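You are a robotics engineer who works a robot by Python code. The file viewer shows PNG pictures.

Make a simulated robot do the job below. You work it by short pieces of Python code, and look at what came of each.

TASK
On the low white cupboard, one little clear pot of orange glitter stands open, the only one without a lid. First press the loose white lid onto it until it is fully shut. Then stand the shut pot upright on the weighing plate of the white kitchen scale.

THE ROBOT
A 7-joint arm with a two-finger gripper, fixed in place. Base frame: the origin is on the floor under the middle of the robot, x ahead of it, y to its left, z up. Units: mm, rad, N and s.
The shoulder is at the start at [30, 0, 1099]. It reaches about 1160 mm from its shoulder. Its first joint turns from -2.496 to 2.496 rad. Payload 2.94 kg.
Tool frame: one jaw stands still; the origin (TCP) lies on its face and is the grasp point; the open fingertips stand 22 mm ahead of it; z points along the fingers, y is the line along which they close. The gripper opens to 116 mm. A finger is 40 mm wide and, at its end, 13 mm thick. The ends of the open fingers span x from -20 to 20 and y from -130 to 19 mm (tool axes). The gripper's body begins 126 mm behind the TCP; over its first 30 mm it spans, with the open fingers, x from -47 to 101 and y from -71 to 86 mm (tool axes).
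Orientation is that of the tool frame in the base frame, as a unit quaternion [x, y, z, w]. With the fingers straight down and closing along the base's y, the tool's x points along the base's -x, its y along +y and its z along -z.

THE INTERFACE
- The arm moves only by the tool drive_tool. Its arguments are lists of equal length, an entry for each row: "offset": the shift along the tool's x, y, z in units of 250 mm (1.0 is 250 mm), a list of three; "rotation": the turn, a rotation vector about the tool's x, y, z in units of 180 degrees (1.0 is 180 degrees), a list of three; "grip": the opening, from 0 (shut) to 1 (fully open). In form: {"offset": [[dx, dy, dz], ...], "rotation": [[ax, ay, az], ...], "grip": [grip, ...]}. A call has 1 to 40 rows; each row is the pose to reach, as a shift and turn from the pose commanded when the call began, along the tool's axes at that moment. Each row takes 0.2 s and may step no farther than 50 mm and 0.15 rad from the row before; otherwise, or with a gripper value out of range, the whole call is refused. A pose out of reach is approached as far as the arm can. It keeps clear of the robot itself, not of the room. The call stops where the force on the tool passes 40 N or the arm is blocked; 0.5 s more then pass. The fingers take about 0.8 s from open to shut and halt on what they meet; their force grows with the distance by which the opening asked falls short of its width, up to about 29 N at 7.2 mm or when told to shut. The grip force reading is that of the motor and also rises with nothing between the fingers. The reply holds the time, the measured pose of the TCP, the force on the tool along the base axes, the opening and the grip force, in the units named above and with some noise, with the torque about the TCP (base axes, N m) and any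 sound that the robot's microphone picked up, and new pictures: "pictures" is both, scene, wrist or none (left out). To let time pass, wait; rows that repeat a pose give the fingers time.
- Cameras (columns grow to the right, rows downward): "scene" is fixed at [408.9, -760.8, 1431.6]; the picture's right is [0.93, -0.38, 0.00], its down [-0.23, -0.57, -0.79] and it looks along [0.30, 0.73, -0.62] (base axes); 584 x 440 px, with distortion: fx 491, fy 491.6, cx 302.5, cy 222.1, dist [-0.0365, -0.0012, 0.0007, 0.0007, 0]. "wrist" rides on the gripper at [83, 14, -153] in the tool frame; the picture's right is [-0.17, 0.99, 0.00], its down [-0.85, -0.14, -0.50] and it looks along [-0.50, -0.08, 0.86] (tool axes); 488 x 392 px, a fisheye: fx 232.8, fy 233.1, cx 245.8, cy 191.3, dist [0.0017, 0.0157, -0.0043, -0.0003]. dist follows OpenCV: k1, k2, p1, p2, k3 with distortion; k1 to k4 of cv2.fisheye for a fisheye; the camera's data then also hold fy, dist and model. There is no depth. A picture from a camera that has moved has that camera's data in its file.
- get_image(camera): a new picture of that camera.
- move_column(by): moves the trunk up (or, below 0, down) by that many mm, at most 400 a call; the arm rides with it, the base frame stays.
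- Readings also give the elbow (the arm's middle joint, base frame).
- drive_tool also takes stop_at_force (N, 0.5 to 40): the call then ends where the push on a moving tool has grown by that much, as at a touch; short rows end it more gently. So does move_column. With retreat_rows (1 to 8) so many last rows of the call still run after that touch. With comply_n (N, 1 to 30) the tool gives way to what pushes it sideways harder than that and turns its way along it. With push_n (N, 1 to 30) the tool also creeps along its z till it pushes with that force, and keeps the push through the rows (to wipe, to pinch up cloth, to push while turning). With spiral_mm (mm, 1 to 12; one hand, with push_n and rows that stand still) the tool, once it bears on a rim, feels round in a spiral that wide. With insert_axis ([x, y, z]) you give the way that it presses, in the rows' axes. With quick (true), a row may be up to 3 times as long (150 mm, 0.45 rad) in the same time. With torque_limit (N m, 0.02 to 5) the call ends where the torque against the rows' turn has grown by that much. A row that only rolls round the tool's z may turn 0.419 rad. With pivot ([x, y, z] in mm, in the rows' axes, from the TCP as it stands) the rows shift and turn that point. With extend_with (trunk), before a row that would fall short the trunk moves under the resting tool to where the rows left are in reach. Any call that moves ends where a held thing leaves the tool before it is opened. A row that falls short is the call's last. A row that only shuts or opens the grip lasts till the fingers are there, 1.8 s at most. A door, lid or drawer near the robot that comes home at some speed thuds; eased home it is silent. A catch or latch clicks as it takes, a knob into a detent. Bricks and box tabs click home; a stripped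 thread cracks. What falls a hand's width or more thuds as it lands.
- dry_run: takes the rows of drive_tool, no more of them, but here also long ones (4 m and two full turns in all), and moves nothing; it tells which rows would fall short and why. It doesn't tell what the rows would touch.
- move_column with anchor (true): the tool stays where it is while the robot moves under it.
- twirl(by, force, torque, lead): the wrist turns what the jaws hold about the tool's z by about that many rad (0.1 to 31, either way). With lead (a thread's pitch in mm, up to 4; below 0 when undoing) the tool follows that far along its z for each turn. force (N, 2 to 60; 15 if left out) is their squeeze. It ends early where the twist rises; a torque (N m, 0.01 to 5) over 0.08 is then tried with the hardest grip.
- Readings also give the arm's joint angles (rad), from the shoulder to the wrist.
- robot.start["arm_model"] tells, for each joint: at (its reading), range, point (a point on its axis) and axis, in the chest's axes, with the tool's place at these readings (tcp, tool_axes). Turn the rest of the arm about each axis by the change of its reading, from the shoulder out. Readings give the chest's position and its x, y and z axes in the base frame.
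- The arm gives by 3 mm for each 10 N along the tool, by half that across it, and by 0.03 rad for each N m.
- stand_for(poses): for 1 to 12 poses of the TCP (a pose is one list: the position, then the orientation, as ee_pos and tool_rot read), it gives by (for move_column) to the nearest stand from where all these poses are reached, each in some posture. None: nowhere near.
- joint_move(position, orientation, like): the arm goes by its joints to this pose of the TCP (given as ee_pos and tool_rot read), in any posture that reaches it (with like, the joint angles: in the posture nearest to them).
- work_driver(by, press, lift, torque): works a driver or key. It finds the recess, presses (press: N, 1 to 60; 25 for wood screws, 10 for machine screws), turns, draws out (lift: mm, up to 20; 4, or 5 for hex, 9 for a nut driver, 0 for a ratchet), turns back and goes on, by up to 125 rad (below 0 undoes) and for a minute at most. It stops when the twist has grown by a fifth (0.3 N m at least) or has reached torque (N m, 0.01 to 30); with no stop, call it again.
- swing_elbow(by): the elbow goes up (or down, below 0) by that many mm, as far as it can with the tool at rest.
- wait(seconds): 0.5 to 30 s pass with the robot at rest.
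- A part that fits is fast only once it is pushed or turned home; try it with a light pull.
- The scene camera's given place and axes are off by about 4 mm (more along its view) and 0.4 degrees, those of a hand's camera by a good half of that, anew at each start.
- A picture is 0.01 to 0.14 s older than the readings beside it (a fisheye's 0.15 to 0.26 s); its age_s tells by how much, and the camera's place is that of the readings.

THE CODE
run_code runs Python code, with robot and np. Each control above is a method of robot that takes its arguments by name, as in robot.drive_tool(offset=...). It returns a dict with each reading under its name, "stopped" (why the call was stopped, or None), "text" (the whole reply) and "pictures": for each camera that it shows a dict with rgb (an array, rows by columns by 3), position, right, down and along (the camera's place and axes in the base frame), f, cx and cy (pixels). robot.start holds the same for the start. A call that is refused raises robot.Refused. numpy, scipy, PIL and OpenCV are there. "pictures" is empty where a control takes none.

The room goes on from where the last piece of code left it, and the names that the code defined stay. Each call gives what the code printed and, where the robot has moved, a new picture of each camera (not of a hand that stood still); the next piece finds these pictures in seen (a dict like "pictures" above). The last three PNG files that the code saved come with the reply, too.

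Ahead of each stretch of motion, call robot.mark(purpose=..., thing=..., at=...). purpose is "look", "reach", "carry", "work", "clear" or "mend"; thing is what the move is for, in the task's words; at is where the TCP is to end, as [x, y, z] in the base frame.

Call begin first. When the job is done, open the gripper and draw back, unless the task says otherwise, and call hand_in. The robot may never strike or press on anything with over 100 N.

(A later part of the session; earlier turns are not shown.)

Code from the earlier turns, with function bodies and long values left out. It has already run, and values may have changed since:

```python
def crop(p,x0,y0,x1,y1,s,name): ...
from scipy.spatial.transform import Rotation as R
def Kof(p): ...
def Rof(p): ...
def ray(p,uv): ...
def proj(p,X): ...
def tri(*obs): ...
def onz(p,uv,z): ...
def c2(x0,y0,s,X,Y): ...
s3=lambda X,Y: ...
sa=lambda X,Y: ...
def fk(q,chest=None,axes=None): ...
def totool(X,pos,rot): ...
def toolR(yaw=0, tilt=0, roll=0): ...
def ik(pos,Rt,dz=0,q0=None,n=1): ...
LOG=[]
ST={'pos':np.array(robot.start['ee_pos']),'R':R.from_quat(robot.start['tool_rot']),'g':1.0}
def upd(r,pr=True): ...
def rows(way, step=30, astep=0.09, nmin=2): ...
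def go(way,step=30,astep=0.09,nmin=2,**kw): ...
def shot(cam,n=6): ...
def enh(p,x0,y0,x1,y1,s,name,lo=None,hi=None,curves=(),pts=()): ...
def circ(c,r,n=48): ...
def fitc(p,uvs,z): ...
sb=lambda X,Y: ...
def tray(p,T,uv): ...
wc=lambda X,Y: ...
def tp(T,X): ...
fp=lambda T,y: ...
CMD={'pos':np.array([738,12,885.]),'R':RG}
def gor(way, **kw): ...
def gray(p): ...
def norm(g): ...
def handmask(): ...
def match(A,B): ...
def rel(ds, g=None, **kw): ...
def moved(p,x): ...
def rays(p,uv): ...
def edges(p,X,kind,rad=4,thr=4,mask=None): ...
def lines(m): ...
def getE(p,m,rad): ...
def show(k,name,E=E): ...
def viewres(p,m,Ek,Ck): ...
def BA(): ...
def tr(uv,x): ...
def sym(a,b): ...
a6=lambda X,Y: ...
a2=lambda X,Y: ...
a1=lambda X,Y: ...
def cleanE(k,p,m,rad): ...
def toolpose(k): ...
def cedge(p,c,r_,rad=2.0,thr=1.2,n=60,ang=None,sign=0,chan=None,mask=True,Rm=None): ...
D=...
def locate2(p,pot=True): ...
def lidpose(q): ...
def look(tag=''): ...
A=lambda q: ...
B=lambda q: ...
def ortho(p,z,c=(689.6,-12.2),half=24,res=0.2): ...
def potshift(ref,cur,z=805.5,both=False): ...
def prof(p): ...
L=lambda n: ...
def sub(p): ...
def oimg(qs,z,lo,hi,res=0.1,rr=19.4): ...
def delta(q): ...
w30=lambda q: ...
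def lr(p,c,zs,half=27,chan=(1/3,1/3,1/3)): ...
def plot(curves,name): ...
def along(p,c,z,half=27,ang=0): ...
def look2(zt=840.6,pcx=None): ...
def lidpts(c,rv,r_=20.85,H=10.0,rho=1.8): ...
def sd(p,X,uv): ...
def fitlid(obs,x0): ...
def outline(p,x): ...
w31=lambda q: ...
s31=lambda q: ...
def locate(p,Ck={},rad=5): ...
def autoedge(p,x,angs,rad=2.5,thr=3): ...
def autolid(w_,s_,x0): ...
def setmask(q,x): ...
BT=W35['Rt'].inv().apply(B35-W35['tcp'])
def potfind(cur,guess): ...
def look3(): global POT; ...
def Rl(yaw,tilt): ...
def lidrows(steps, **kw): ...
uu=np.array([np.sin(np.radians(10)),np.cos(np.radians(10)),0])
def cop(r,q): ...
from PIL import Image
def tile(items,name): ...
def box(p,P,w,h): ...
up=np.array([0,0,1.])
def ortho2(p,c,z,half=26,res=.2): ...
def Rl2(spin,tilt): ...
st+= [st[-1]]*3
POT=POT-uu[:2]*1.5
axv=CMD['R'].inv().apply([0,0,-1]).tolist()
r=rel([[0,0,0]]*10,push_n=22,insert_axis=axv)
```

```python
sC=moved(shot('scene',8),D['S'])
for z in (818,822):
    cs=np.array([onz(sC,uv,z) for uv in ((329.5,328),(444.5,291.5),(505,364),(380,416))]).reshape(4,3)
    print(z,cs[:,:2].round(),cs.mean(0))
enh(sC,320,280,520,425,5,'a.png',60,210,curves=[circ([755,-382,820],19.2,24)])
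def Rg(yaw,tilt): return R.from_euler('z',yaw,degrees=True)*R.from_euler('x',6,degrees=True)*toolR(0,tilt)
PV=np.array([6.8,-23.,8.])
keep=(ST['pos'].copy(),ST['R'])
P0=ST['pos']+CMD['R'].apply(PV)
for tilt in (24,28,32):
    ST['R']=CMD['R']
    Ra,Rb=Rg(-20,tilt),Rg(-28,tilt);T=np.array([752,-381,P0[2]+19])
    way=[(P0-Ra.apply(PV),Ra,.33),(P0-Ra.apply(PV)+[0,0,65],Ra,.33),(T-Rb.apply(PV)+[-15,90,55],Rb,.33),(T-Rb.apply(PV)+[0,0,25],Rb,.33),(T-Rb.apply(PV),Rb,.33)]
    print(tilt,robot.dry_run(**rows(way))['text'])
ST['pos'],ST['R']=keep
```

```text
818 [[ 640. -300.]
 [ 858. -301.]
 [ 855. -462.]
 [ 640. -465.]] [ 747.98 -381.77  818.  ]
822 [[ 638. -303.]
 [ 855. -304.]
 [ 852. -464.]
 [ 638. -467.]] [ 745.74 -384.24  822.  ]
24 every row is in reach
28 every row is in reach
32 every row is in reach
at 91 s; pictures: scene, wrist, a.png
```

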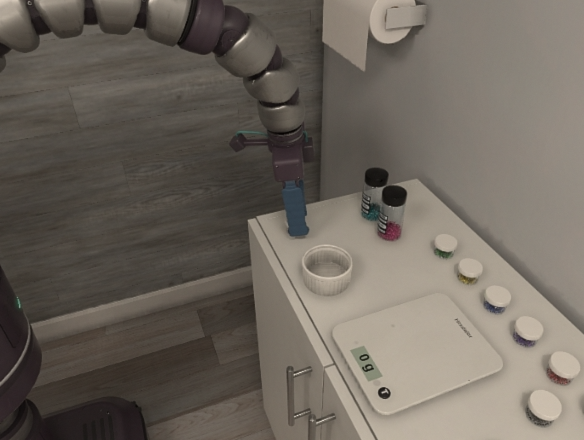

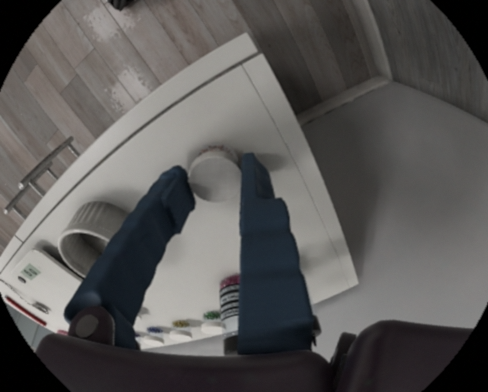

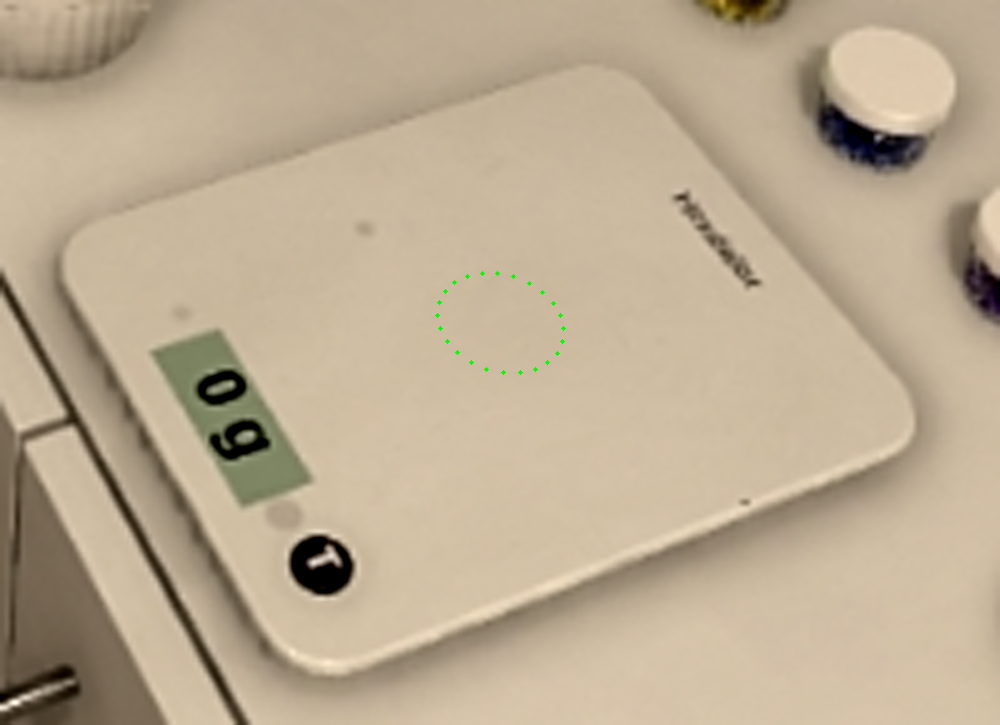

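```python
robot.mark(purpose='clear',thing='white lid',at=[699,-11.5,840.5])
r=rel([[0,0,0]]*6,push_n=1.0,insert_axis=axv);print(r['stopped'])
W48,S48=look3()
```

```text
time: 92.5
ee_pos: [697.2, -10.4, 841.4]
tool_rot: [0.175, 0.982, 0.043, 0.063]
wrist_force: [0.0, -0.4, 1.4]
mean force: [-0.04, -0.28, 3.65]
wrist_torque: [-0.04, 0.0, 0.01]
grip_width: 43.1
grasp_force: 27.8
joint angles: [0.22, 0.333, -0.138, 0.255, 0.248, 0.323, 0.251]
elbow: [464.6, -18.2, 1267.9]
joints allow a turn about the tool's z of: [2.618, -3.142]
trunk travel left (down, up): [-129.0, 361.0]
chest position: [2.3, -0.1, 1034.5]
chest axes: [[1.0, 0.0, -0.0022], [0.0, 1.0, 0.0002], [0.0022, -0.0002, 1.0]]
None
corr [ 1.5   0.1  -0.54 -1.04  2.08  1.89] tcp [698.52 -11.9  840.32] rot vs cmd [-2.56 -2.7   0.14]
pot [array([  0.68, 685.04, -31.63]), array([  0.61, 684.84, -31.23])]
lid bottom [685.76 -30.39 823.41] tilt [-0.04 -0.18] delta [0.82 1.04]
at 93 s; pictures: scene, wrist, b.png, c.png
```

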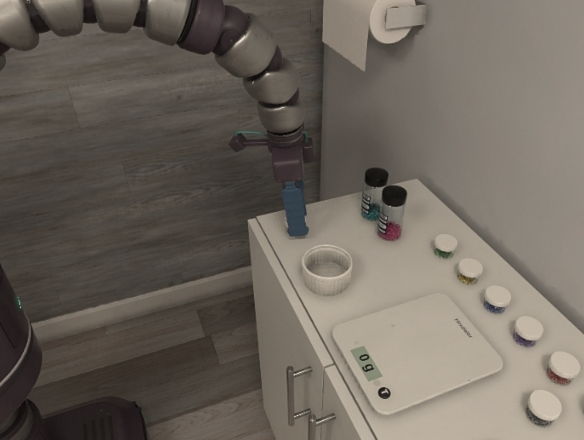

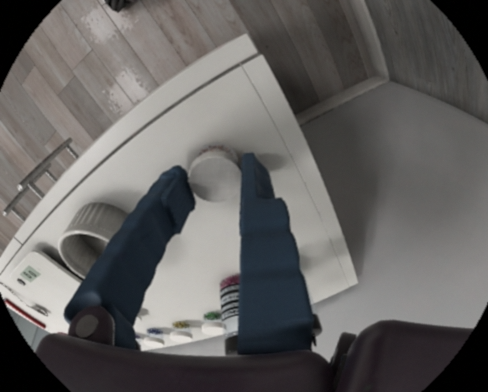

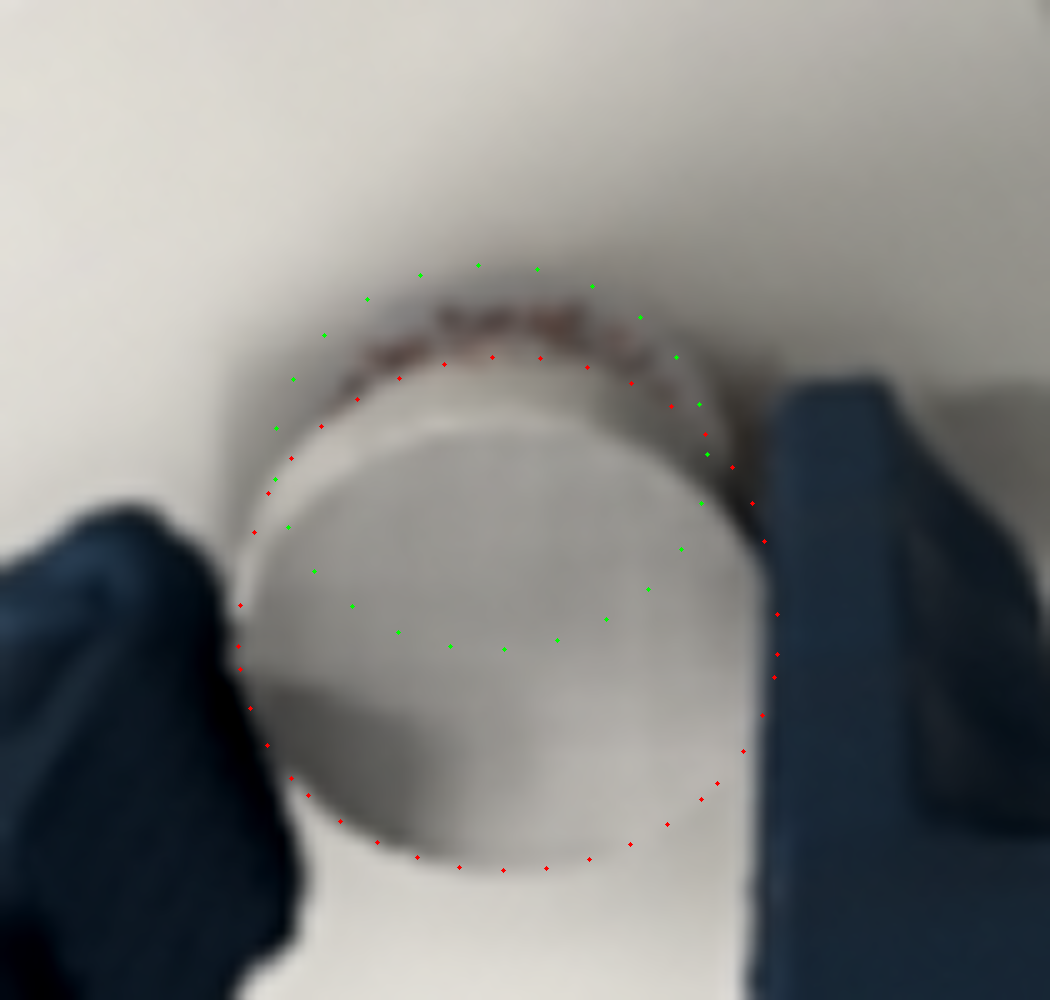

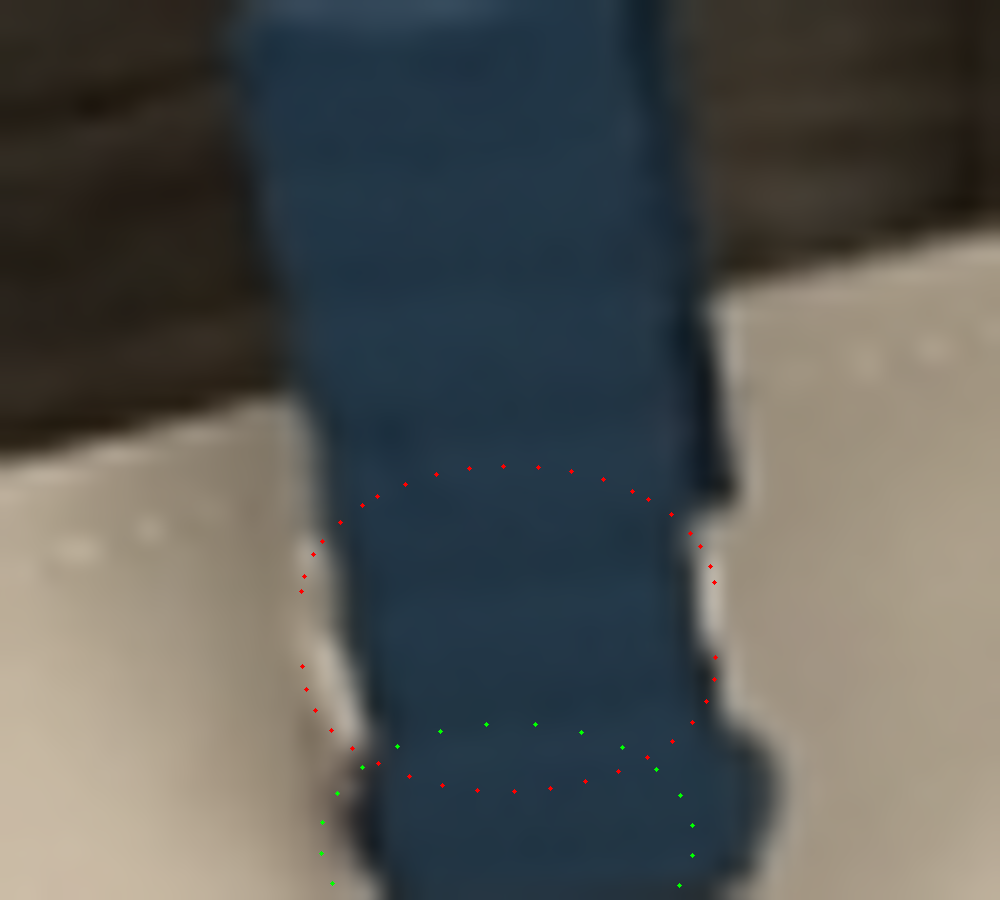

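```python
R0_=CMD['R'];CMD['pos']=np.array([698.5,-11.9,840.3])
P0=CMD['pos']+R0_.apply(PV);Ra=Rg(-20,28);ty_=R0_.apply([0,1,0])
print((R0_*Rg(-20,6).inv()).magnitude())
Pa=P0-Ra.apply(PV)+0.7*ty_
robot.mark(purpose='reach',thing='shut pot of orange glitter',at=Pa.round(1).tolist())
plan=[(6,0,40),(6,0,43.5),(6.5,1.5,48),(9,3,52),(13,3,52),(18,3,52),(23,3,52),(26.5,2,52),(28,0.7,52),(28,0.7,49),(28,0.7,49)]
off=[];rot=[];gs=[]
for t,b,g in plan:
    Rr=Rg(-20,t);p=P0-Rr.apply(PV)+b*ty_
    off.append((R0_.inv().apply(p-CMD['pos'])/250).tolist());rot.append(((R0_.inv()*Rr).as_rotvec()/np.pi).tolist());gs.append(g/116)
r=upd(robot.drive_tool(offset=off,rotation=rot,grip=gs));print(r['stopped'])
ST['g']=gs[-1];CMD['pos']=Pa.copy();CMD['R']=Ra
W49,S49=look2(833.3,[685.8,-30.4]);print(Pa)
```

```text
5.56465114693644e-17
time: 95.3
ee_pos: [694.8, -8.0, 843.6]
tool_rot: [0.178, 0.952, 0.008, 0.248]
wrist_force: [-0.4, 0.4, 0.3]
mean force: [-0.08, -0.03, 0.15]
wrist_torque: [-0.02, 0.02, -0.02]
grip_width: 49.4
grasp_force: 0.1
joint angles: [0.082, 0.257, -0.143, 0.428, 0.321, 0.054, 0.237]
elbow: [414.6, 35.1, 1291.1]
joints allow a turn about the tool's z of: [3.142, -4.363]
trunk travel left (down, up): [-129.0, 361.0]
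chest position: [2.1, 0.2, 1034.4]
chest axes: [[1.0, 0.0, -0.002], [0.0, 1.0, -0.0001], [0.002, 0.0001, 1.0]]
None
corr [ 2.76 -1.09  1.67  0.34  4.94  0.59] tcp [695.35 -10.42 844.18] rot vs cmd [-0.08  3.81  3.6 ]
[695.22 -10.14 841.95]
at 95 s; pictures: scene, wrist, b.png, c.png
```

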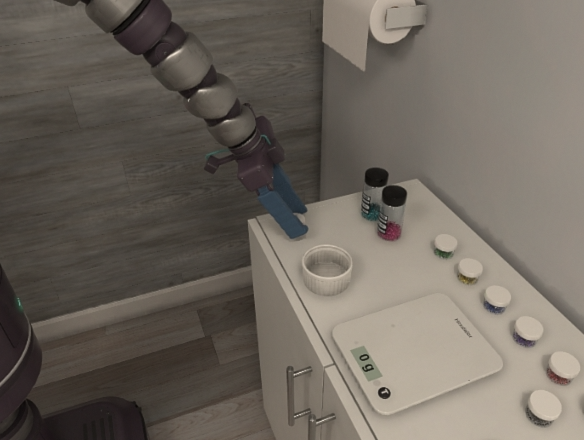

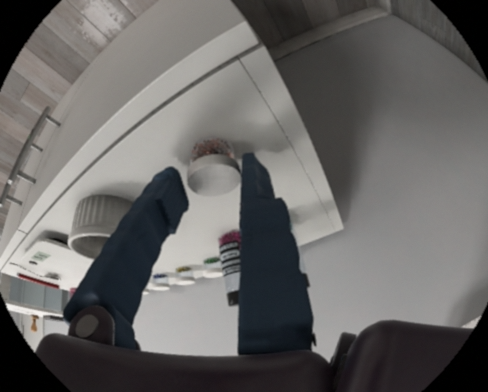

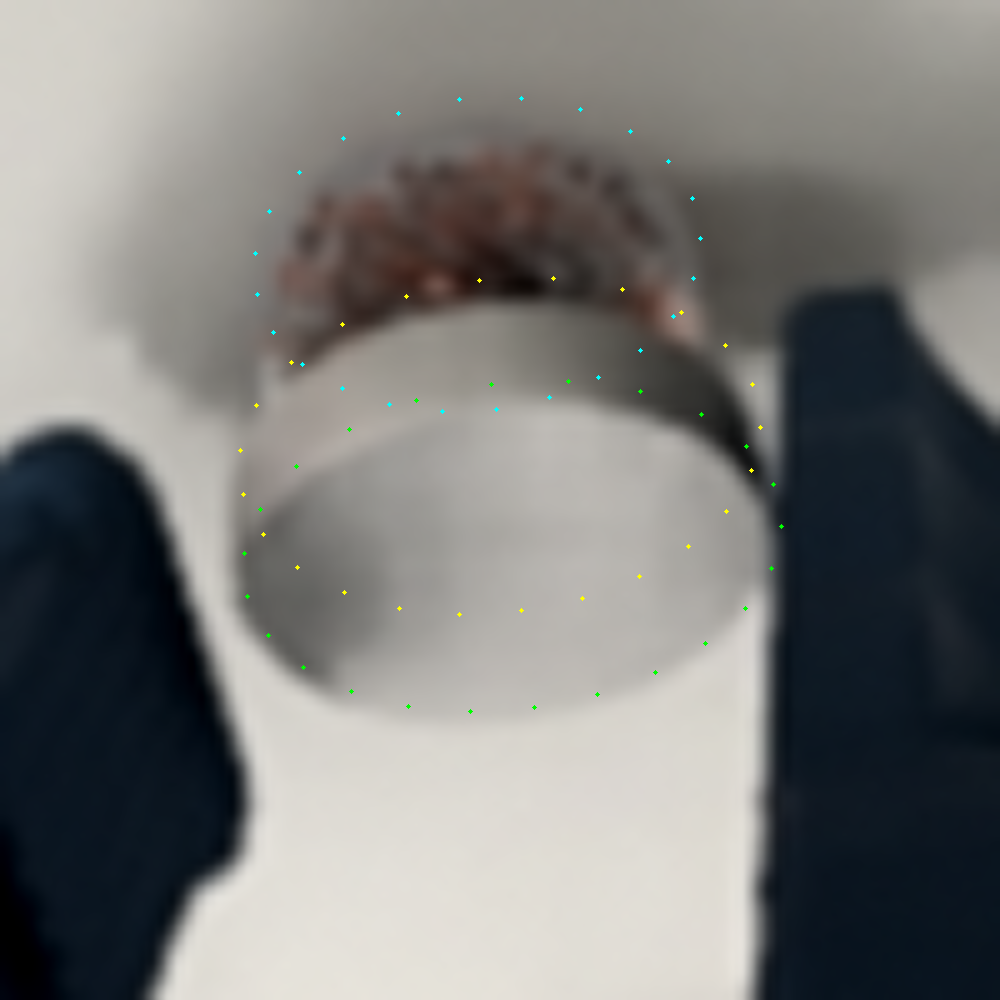

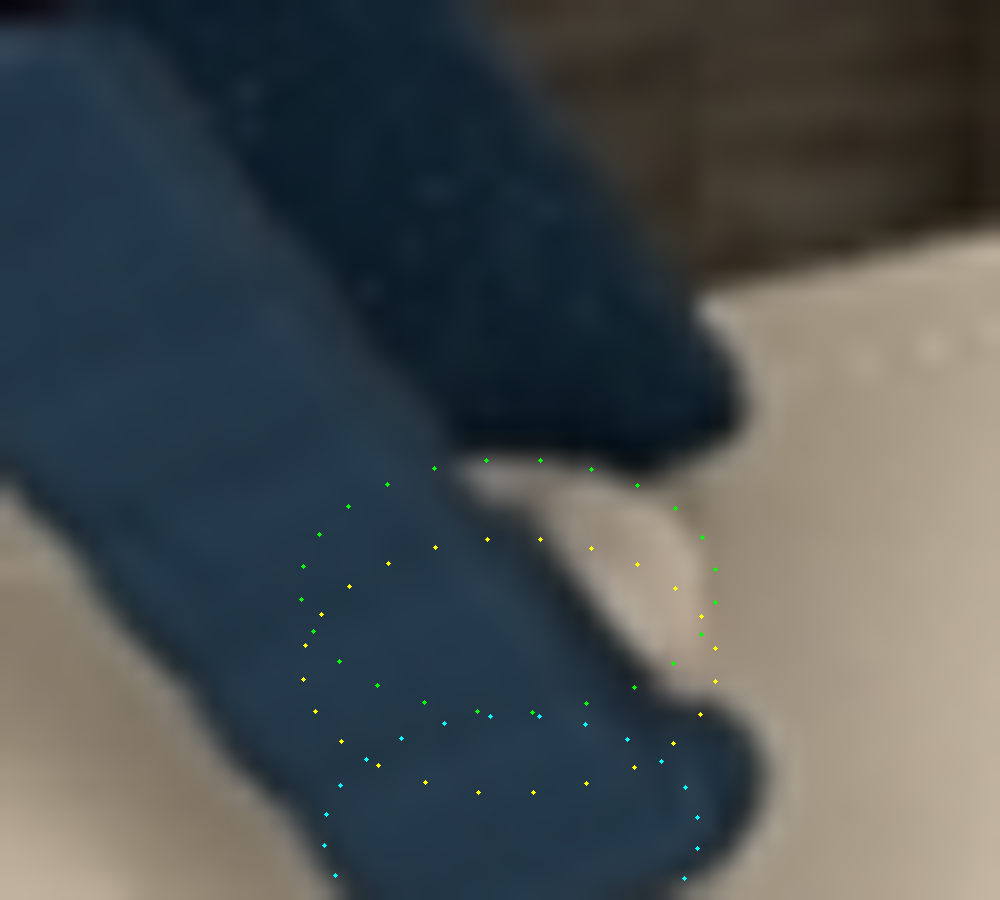

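```python
robot.mark(purpose='reach',thing='shut pot of orange glitter',at=(Pa-[0,0,1.2]).round(1).tolist())
r=rel([[0,0,-1.2]]*4,g=[46/116,43/116,38/116,38/116]);print(r['stopped'])
zgrip=r['ee_pos'][2]
assert 41<r['grip_width']<45 and r['grasp_force']>10
Pl=CMD['pos']+[0,0,62]
robot.mark(purpose='carry',thing='shut pot of orange glitter',at=Pl.round(1).tolist())
r=gor([(Pl,Ra,ST['g'])],step=11);print(r['stopped'])
W50=shot('wrist',4);S50=moved(shot('scene',6),D['S'])
enh(W50,165,115,270,215,8,'b.png',20,200);enh(S50,265,175,325,245,12,'c.png',30,190)
```

```text
time: 96.6
ee_pos: [695.0, -8.0, 842.4]
tool_rot: [0.178, 0.952, 0.007, 0.248]
wrist_force: [0.1, 0.2, 2.3]
mean force: [0.36, 0.05, 1.68]
wrist_torque: [-0.02, -0.04, 0.02]
grip_width: 43.5
grasp_force: 17.5
joint angles: [0.086, 0.258, -0.147, 0.426, 0.321, 0.056, 0.241]
elbow: [413.1, 35.0, 1287.9]
joints allow a turn about the tool's z of: [3.142, -4.363]
trunk travel left (down, up): [-129.0, 361.0]
chest position: [2.0, 0.2, 1034.5]
chest axes: [[1.0, 0.0, -0.0019], [0.0, 1.0, -0.0001], [0.0019, 0.0001, 1.0]]
None
time: 98.6
ee_pos: [693.4, -10.2, 903.6]
tool_rot: [0.178, 0.952, 0.008, 0.247]
wrist_force: [0.4, 0.0, -0.7]
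wrist_torque: [0.01, 0.0, 0.02]
grip_width: 43.5
grasp_force: 17.4
joint angles: [0.098, 0.222, -0.154, 0.415, 0.304, 0.106, 0.258]
elbow: [389.5, 37.1, 1331.5]
joints allow a turn about the tool's z of: [3.142, -4.014]
trunk travel left (down, up): [-129.0, 361.0]
chest position: [2.0, 0.2, 1034.4]
chest axes: [[1.0, 0.0, -0.0019], [0.0, 1.0, -0.0001], [0.0019, 0.0001, 1.0]]
None
at 99 s; pictures: scene, wrist, b.png, c.png
```

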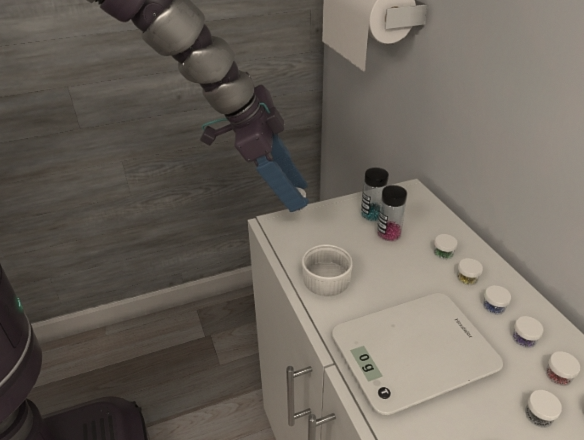

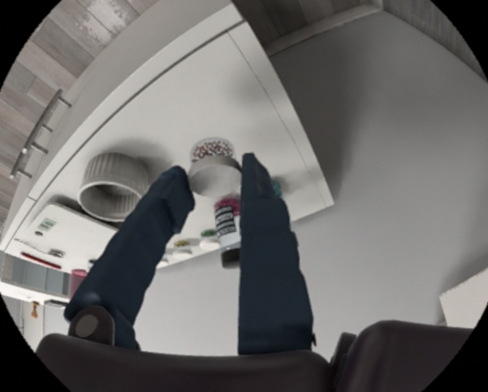

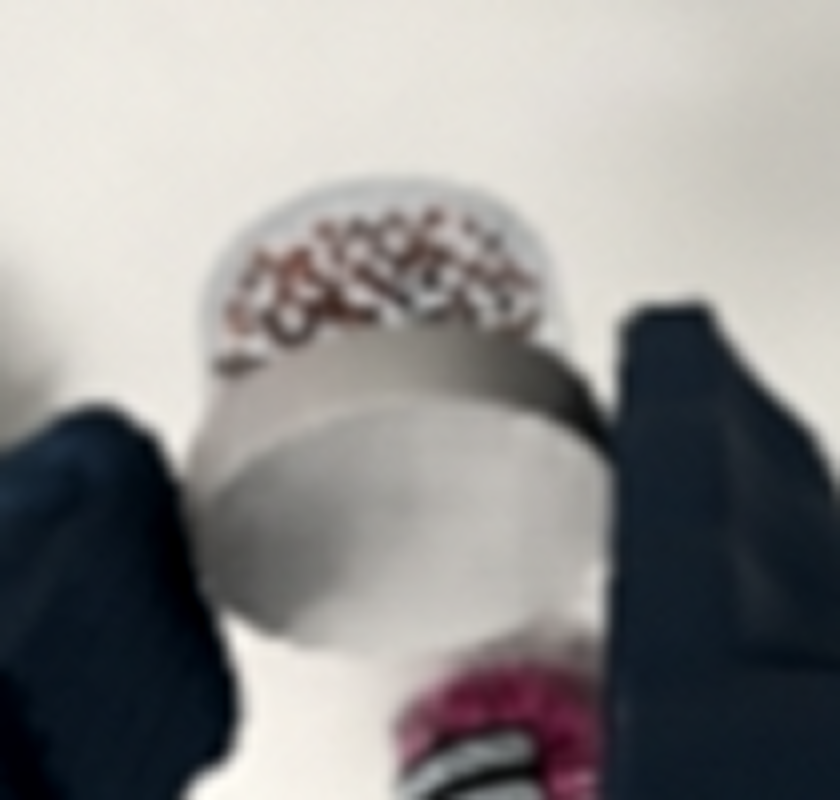

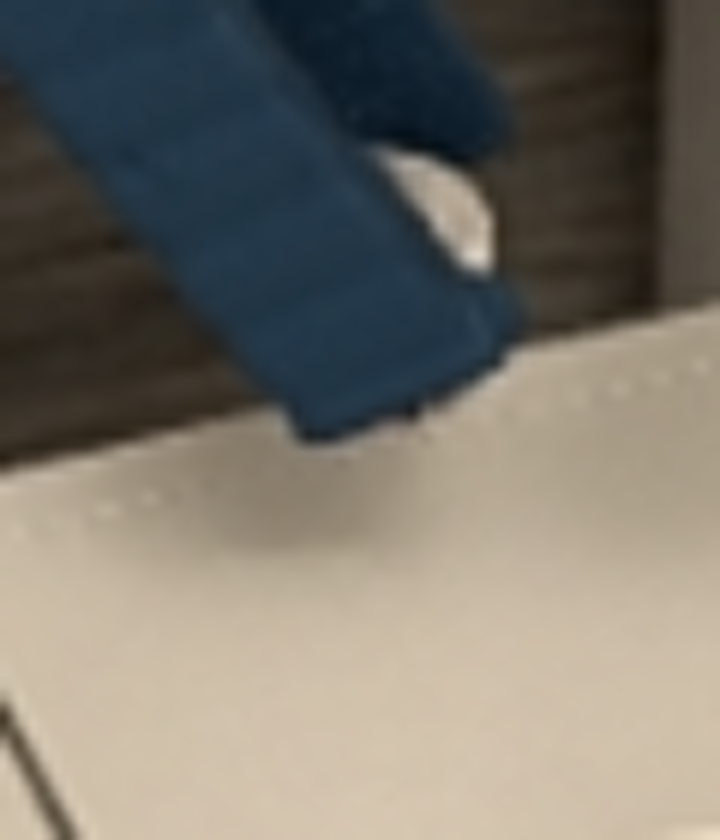

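```python
Rb=Rg(-28,28)
Pb=np.array([758,-382,P0[2]])-Rb.apply(PV)+[0,0,31]
robot.mark(purpose='carry',thing='shut pot of orange glitter',at=(Pb-[0,0,12]).round(1).tolist())
g=ST['g'];Pl=CMD['pos'].copy()
def mid(f,z): return np.r_[(Pl+(Pb-Pl)*f)[:2],z]
way=[(mid(.3,914),Rg(-22.4,28),g),(mid(.62,913),Rg(-25,28),g),(mid(.93,894),Rg(-27.6,28),g),(Pb,Rb,g)]
ST['pos']=CMD['pos'].copy();ST['R']=CMD['R']
d=robot.dry_run(**rows(way+[(Pb-[0,0,22],Rb,g)],step=28))['text'];print(d,Pb)
assert 'every row' in d
r=gor(way,step=28);print(r['stopped'])
W51=shot('wrist',4);S51=moved(shot('scene',6),D['S'])
enh(S51,330,250,520,425,5,'c.png',30,210,curves=[circ([758,-382,820],19.2,24)])
```

```text
every row is in reach [ 770.22 -363.81  872.88]
time: 102.7
ee_pos: [769.4, -363.9, 873.1]
tool_rot: [0.245, 0.936, -0.007, 0.252]
wrist_force: [0.1, -0.2, -0.3]
wrist_torque: [0.04, -0.03, 0.0]
grip_width: 43.5
grasp_force: 17.7
joint angles: [0.393, 0.398, 0.079, 0.169, 0.103, 0.26, -0.094]
elbow: [436.4, -219.9, 1229.2]
joints allow a turn about the tool's z of: [3.142, -3.142]
trunk travel left (down, up): [-129.0, 361.0]
chest position: [1.7, -0.9, 1034.8]
chest axes: [[1.0, 0.0, -0.0022], [0.0, 1.0, 0.0013], [0.0022, -0.0013, 1.0]]
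None
at 103 s; pictures: scene, wrist, c.png
```

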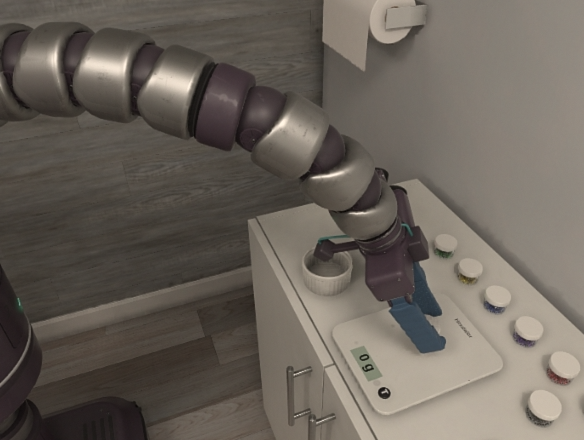

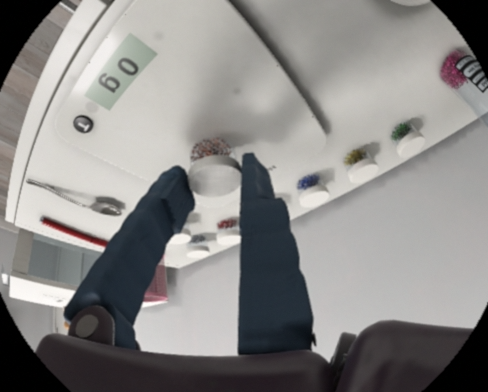

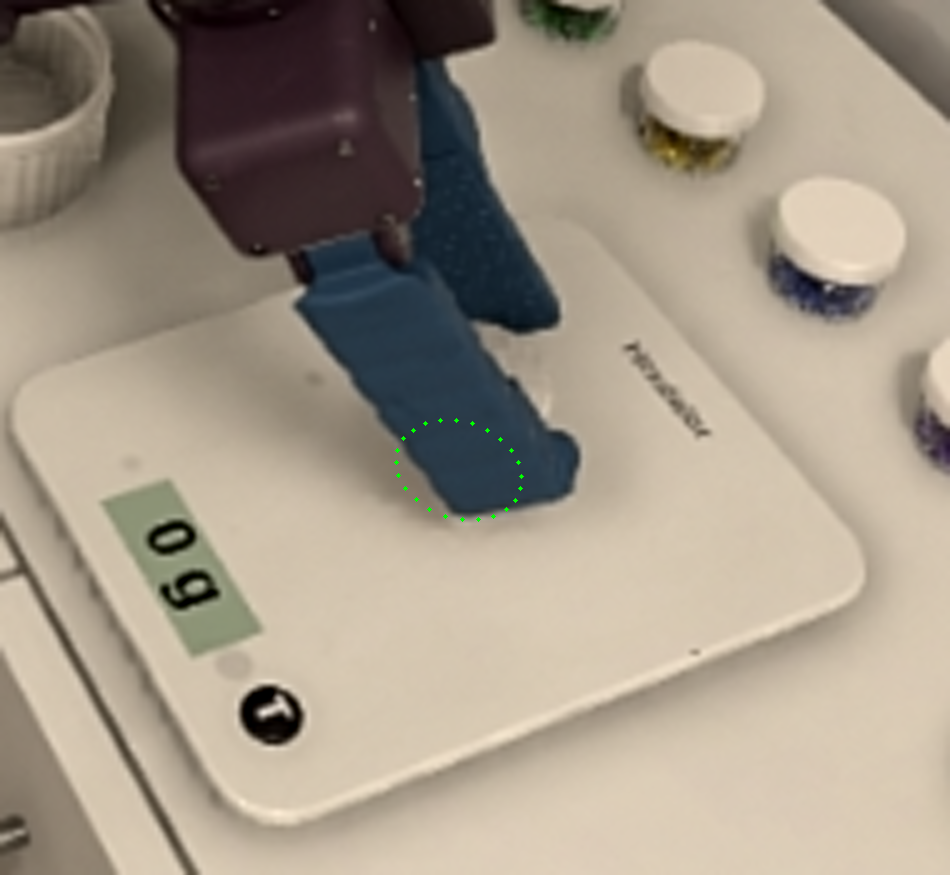

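```python
robot.mark(purpose='carry',thing='shut pot of orange glitter',at=(Pb-[0,0,12]).round(1).tolist())
r=rel([[0,0,-z] for z in np.r_[2.5,5,np.arange(7,22,1.5)]],stop_at_force=2.0);print(r['stopped'])
print('pot bottom',801.5+r['ee_pos'][2]-zgrip)
```

```text
time: 104.9
ee_pos: [770.2, -362.4, 859.3]
tool_rot: [0.245, 0.936, -0.007, 0.252]
wrist_force: [0.6, -0.4, 0.1]
wrist_torque: [-0.05, -0.01, 0.01]
grip_width: 43.5
grasp_force: 17.8
joint angles: [0.393, 0.403, 0.077, 0.169, 0.108, 0.251, -0.098]
elbow: [443.3, -220.9, 1222.5]
joints allow a turn about the tool's z of: [3.142, -3.142]
trunk travel left (down, up): [-129.0, 361.0]
chest position: [1.7, -0.9, 1034.7]
chest axes: [[1.0, 0.0, -0.0022], [0.0, 1.0, 0.0013], [0.0022, -0.0013, 1.0]]
stopped in row 9: the force on the tool changed by as much as was asked; the commanded pose now lies on the row's line, as far along as the tool got
stopped in row 9: the force on the tool changed by as much as was asked; the commanded pose now lies on the row's line, as far along as the tool got
pot bottom 818.4
at 105 s; pictures: scene, wrist
```

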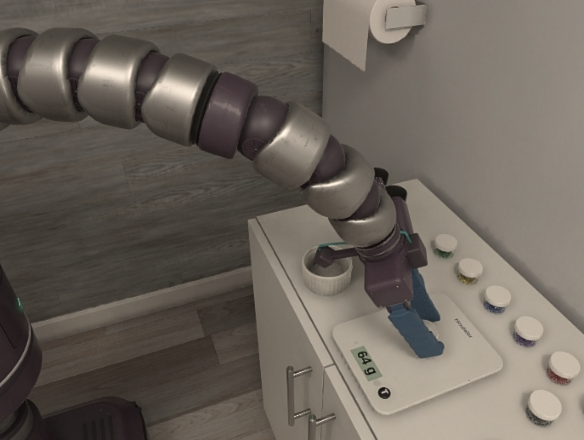

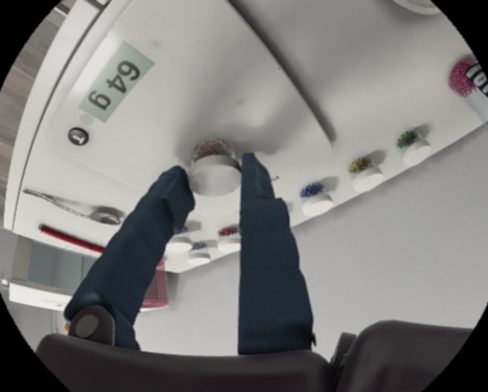

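```python
ty_=CMD['R'].apply([0,1,0]);tz_=CMD['R'].apply([0,0,1])
robot.mark(purpose='clear',thing='shut pot of orange glitter',at=(ST['pos']+7*ty_-125*tz_).round(1).tolist())
plan=[(0,0,41.2),(0,0,44.5),(2,0,50),(5,1,57),(7,7,62),(7,20,64),(7,40,64),(7,65,64),(7,90,64),(7,110,64),(7,121,64),(7,125,64)]
r=rel([b*ty_-u_*tz_ for b,u_,g in plan],g=[g/116 for b,u_,g in plan]);print(r['stopped'])
W52=shot('wrist',6);S52=moved(shot('scene',12),D['S'])
enh(S52,320,230,584,430,4,'a.png',30,210)
tile([((S52,*box(S52,[758,-382,833],50,50),13),(60,210),dict(curves=[circ([758,-382,818.4],19.2,24),circ([758,-382,849.7],20.9,24)])),((S52,*box(S52,[758,-382,833],50,50),13),(60,210),dict()),((S52,*box(S52,[853,-540,815],50,50),13),(60,210),dict())],'b.png')
```

```text
time: 107.7
ee_pos: [715.5, -339.9, 969.1]
tool_rot: [0.245, 0.936, -0.005, 0.251]
wrist_force: [-0.5, -0.3, -0.4]
wrist_torque: [0.04, 0.03, 0.0]
grip_width: 64.7
grasp_force: 0.1
joint angles: [0.414, 0.29, 0.075, 0.253, 0.049, 0.255, -0.063]
elbow: [386.1, -203.5, 1330.6]
joints allow a turn about the tool's z of: [2.967, -2.967]
trunk travel left (down, up): [-129.0, 361.0]
chest position: [1.4, -0.7, 1034.7]
chest axes: [[1.0, 0.0, -0.0019], [0.0, 1.0, 0.0012], [0.0019, -0.0012, 1.0]]
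None
at 108 s; pictures: scene, wrist, a.png, b.png
```

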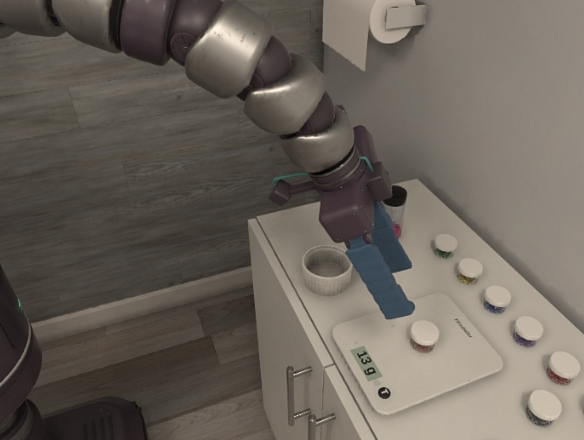

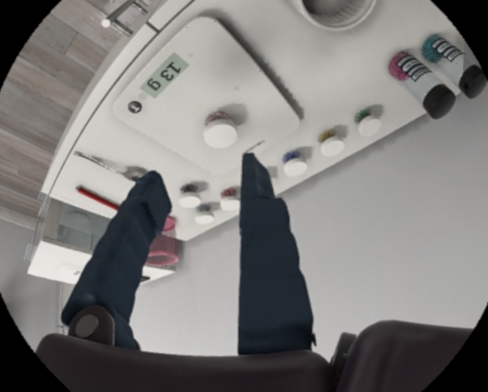

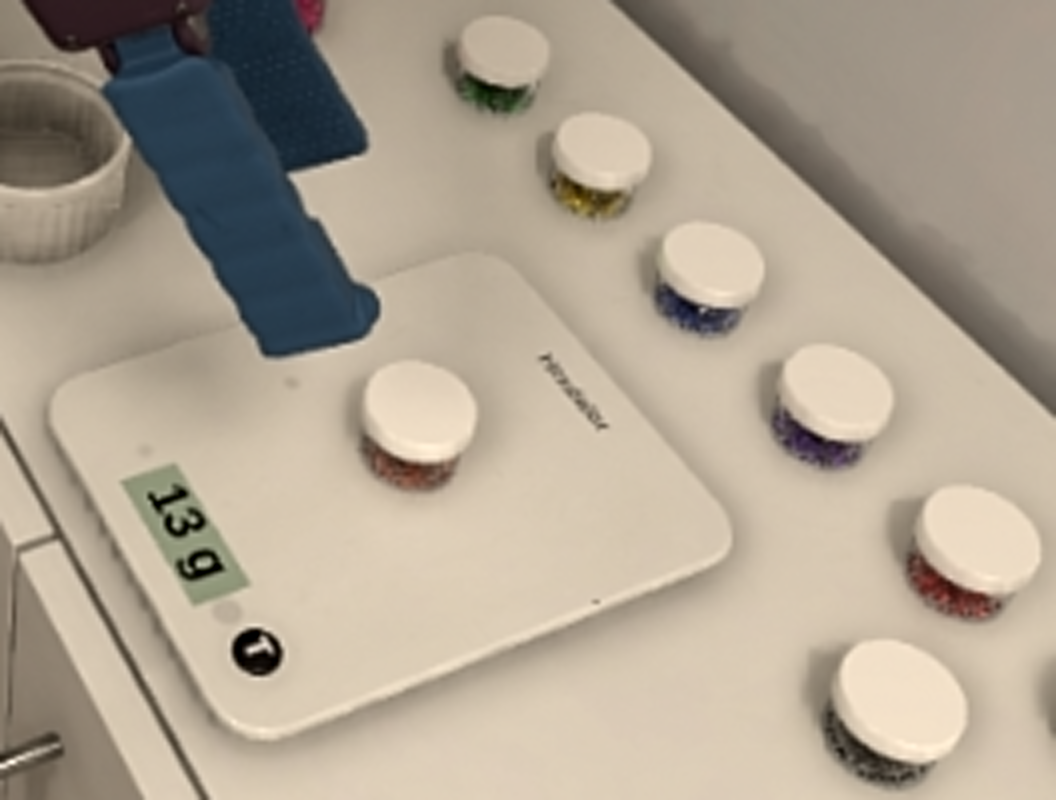

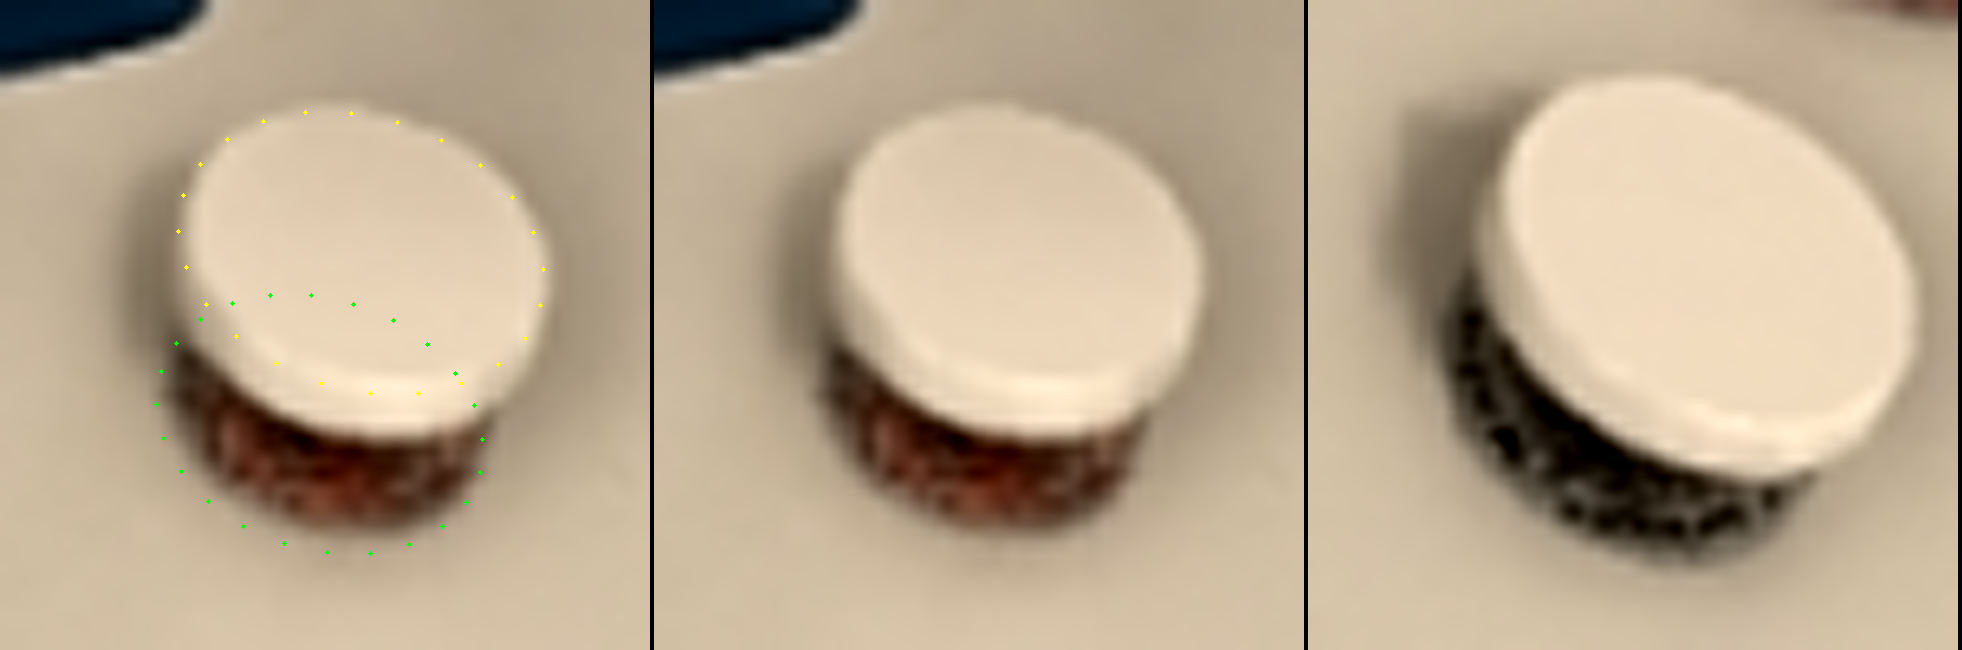

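```python
a=robot.start['pictures']['scene']['rgb'][150:,230:];b=S52['rgb'][150:,230:]
d=np.clip(np.abs(a.astype(float)-b)*4,0,255).astype(np.uint8)
Image.fromarray(np.hstack([a,b,d])).resize((354*3*7//4,290*7//4),Image.LANCZOS).save('a.png')
print([(l['text'].split('\n')[0],[x for x in l['text'].split('\n') if 'heard' in x]) for l in LOG if 'heard' in l['text']], max(np.linalg.norm(l['wrist_force']) for l in LOG))
```

```text
[('time: 90.8', ['heard: snap'])] 37.21343843291022
at 108 s; pictures: a.png
```

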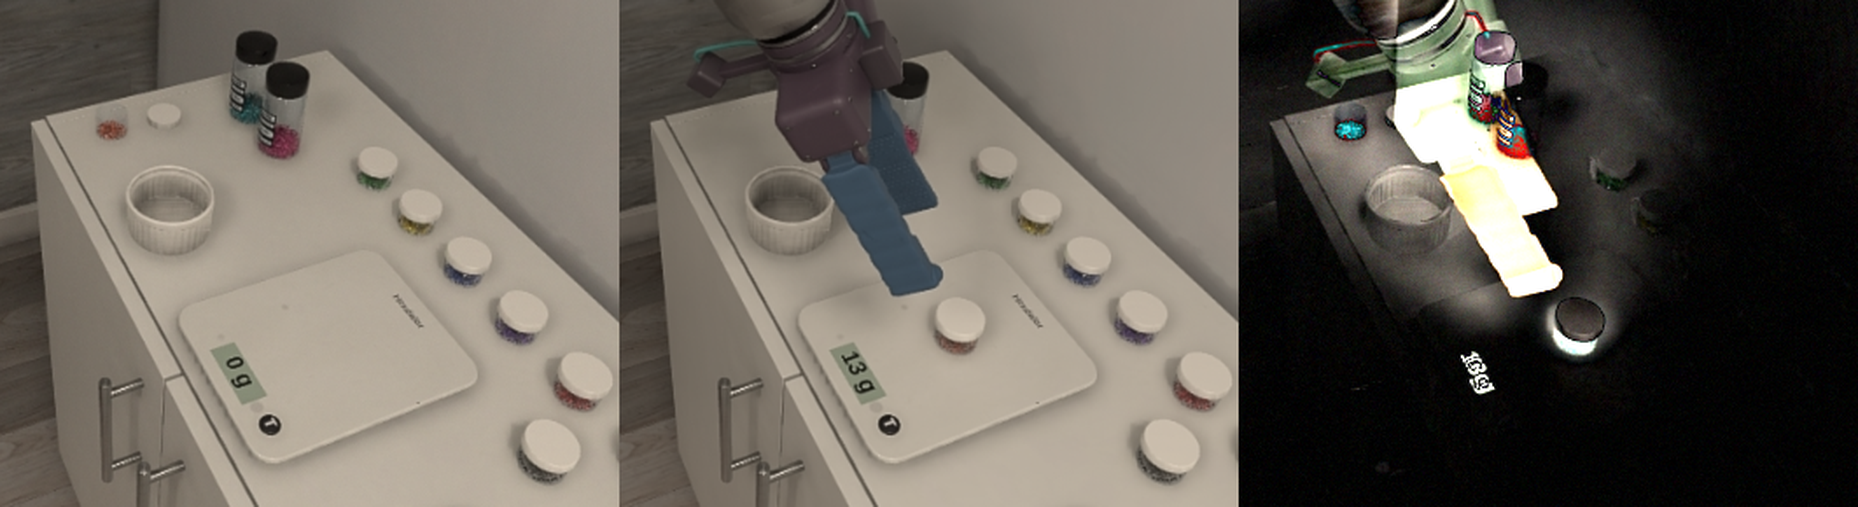

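Request:
hand_in()

```text
Handed in.
```

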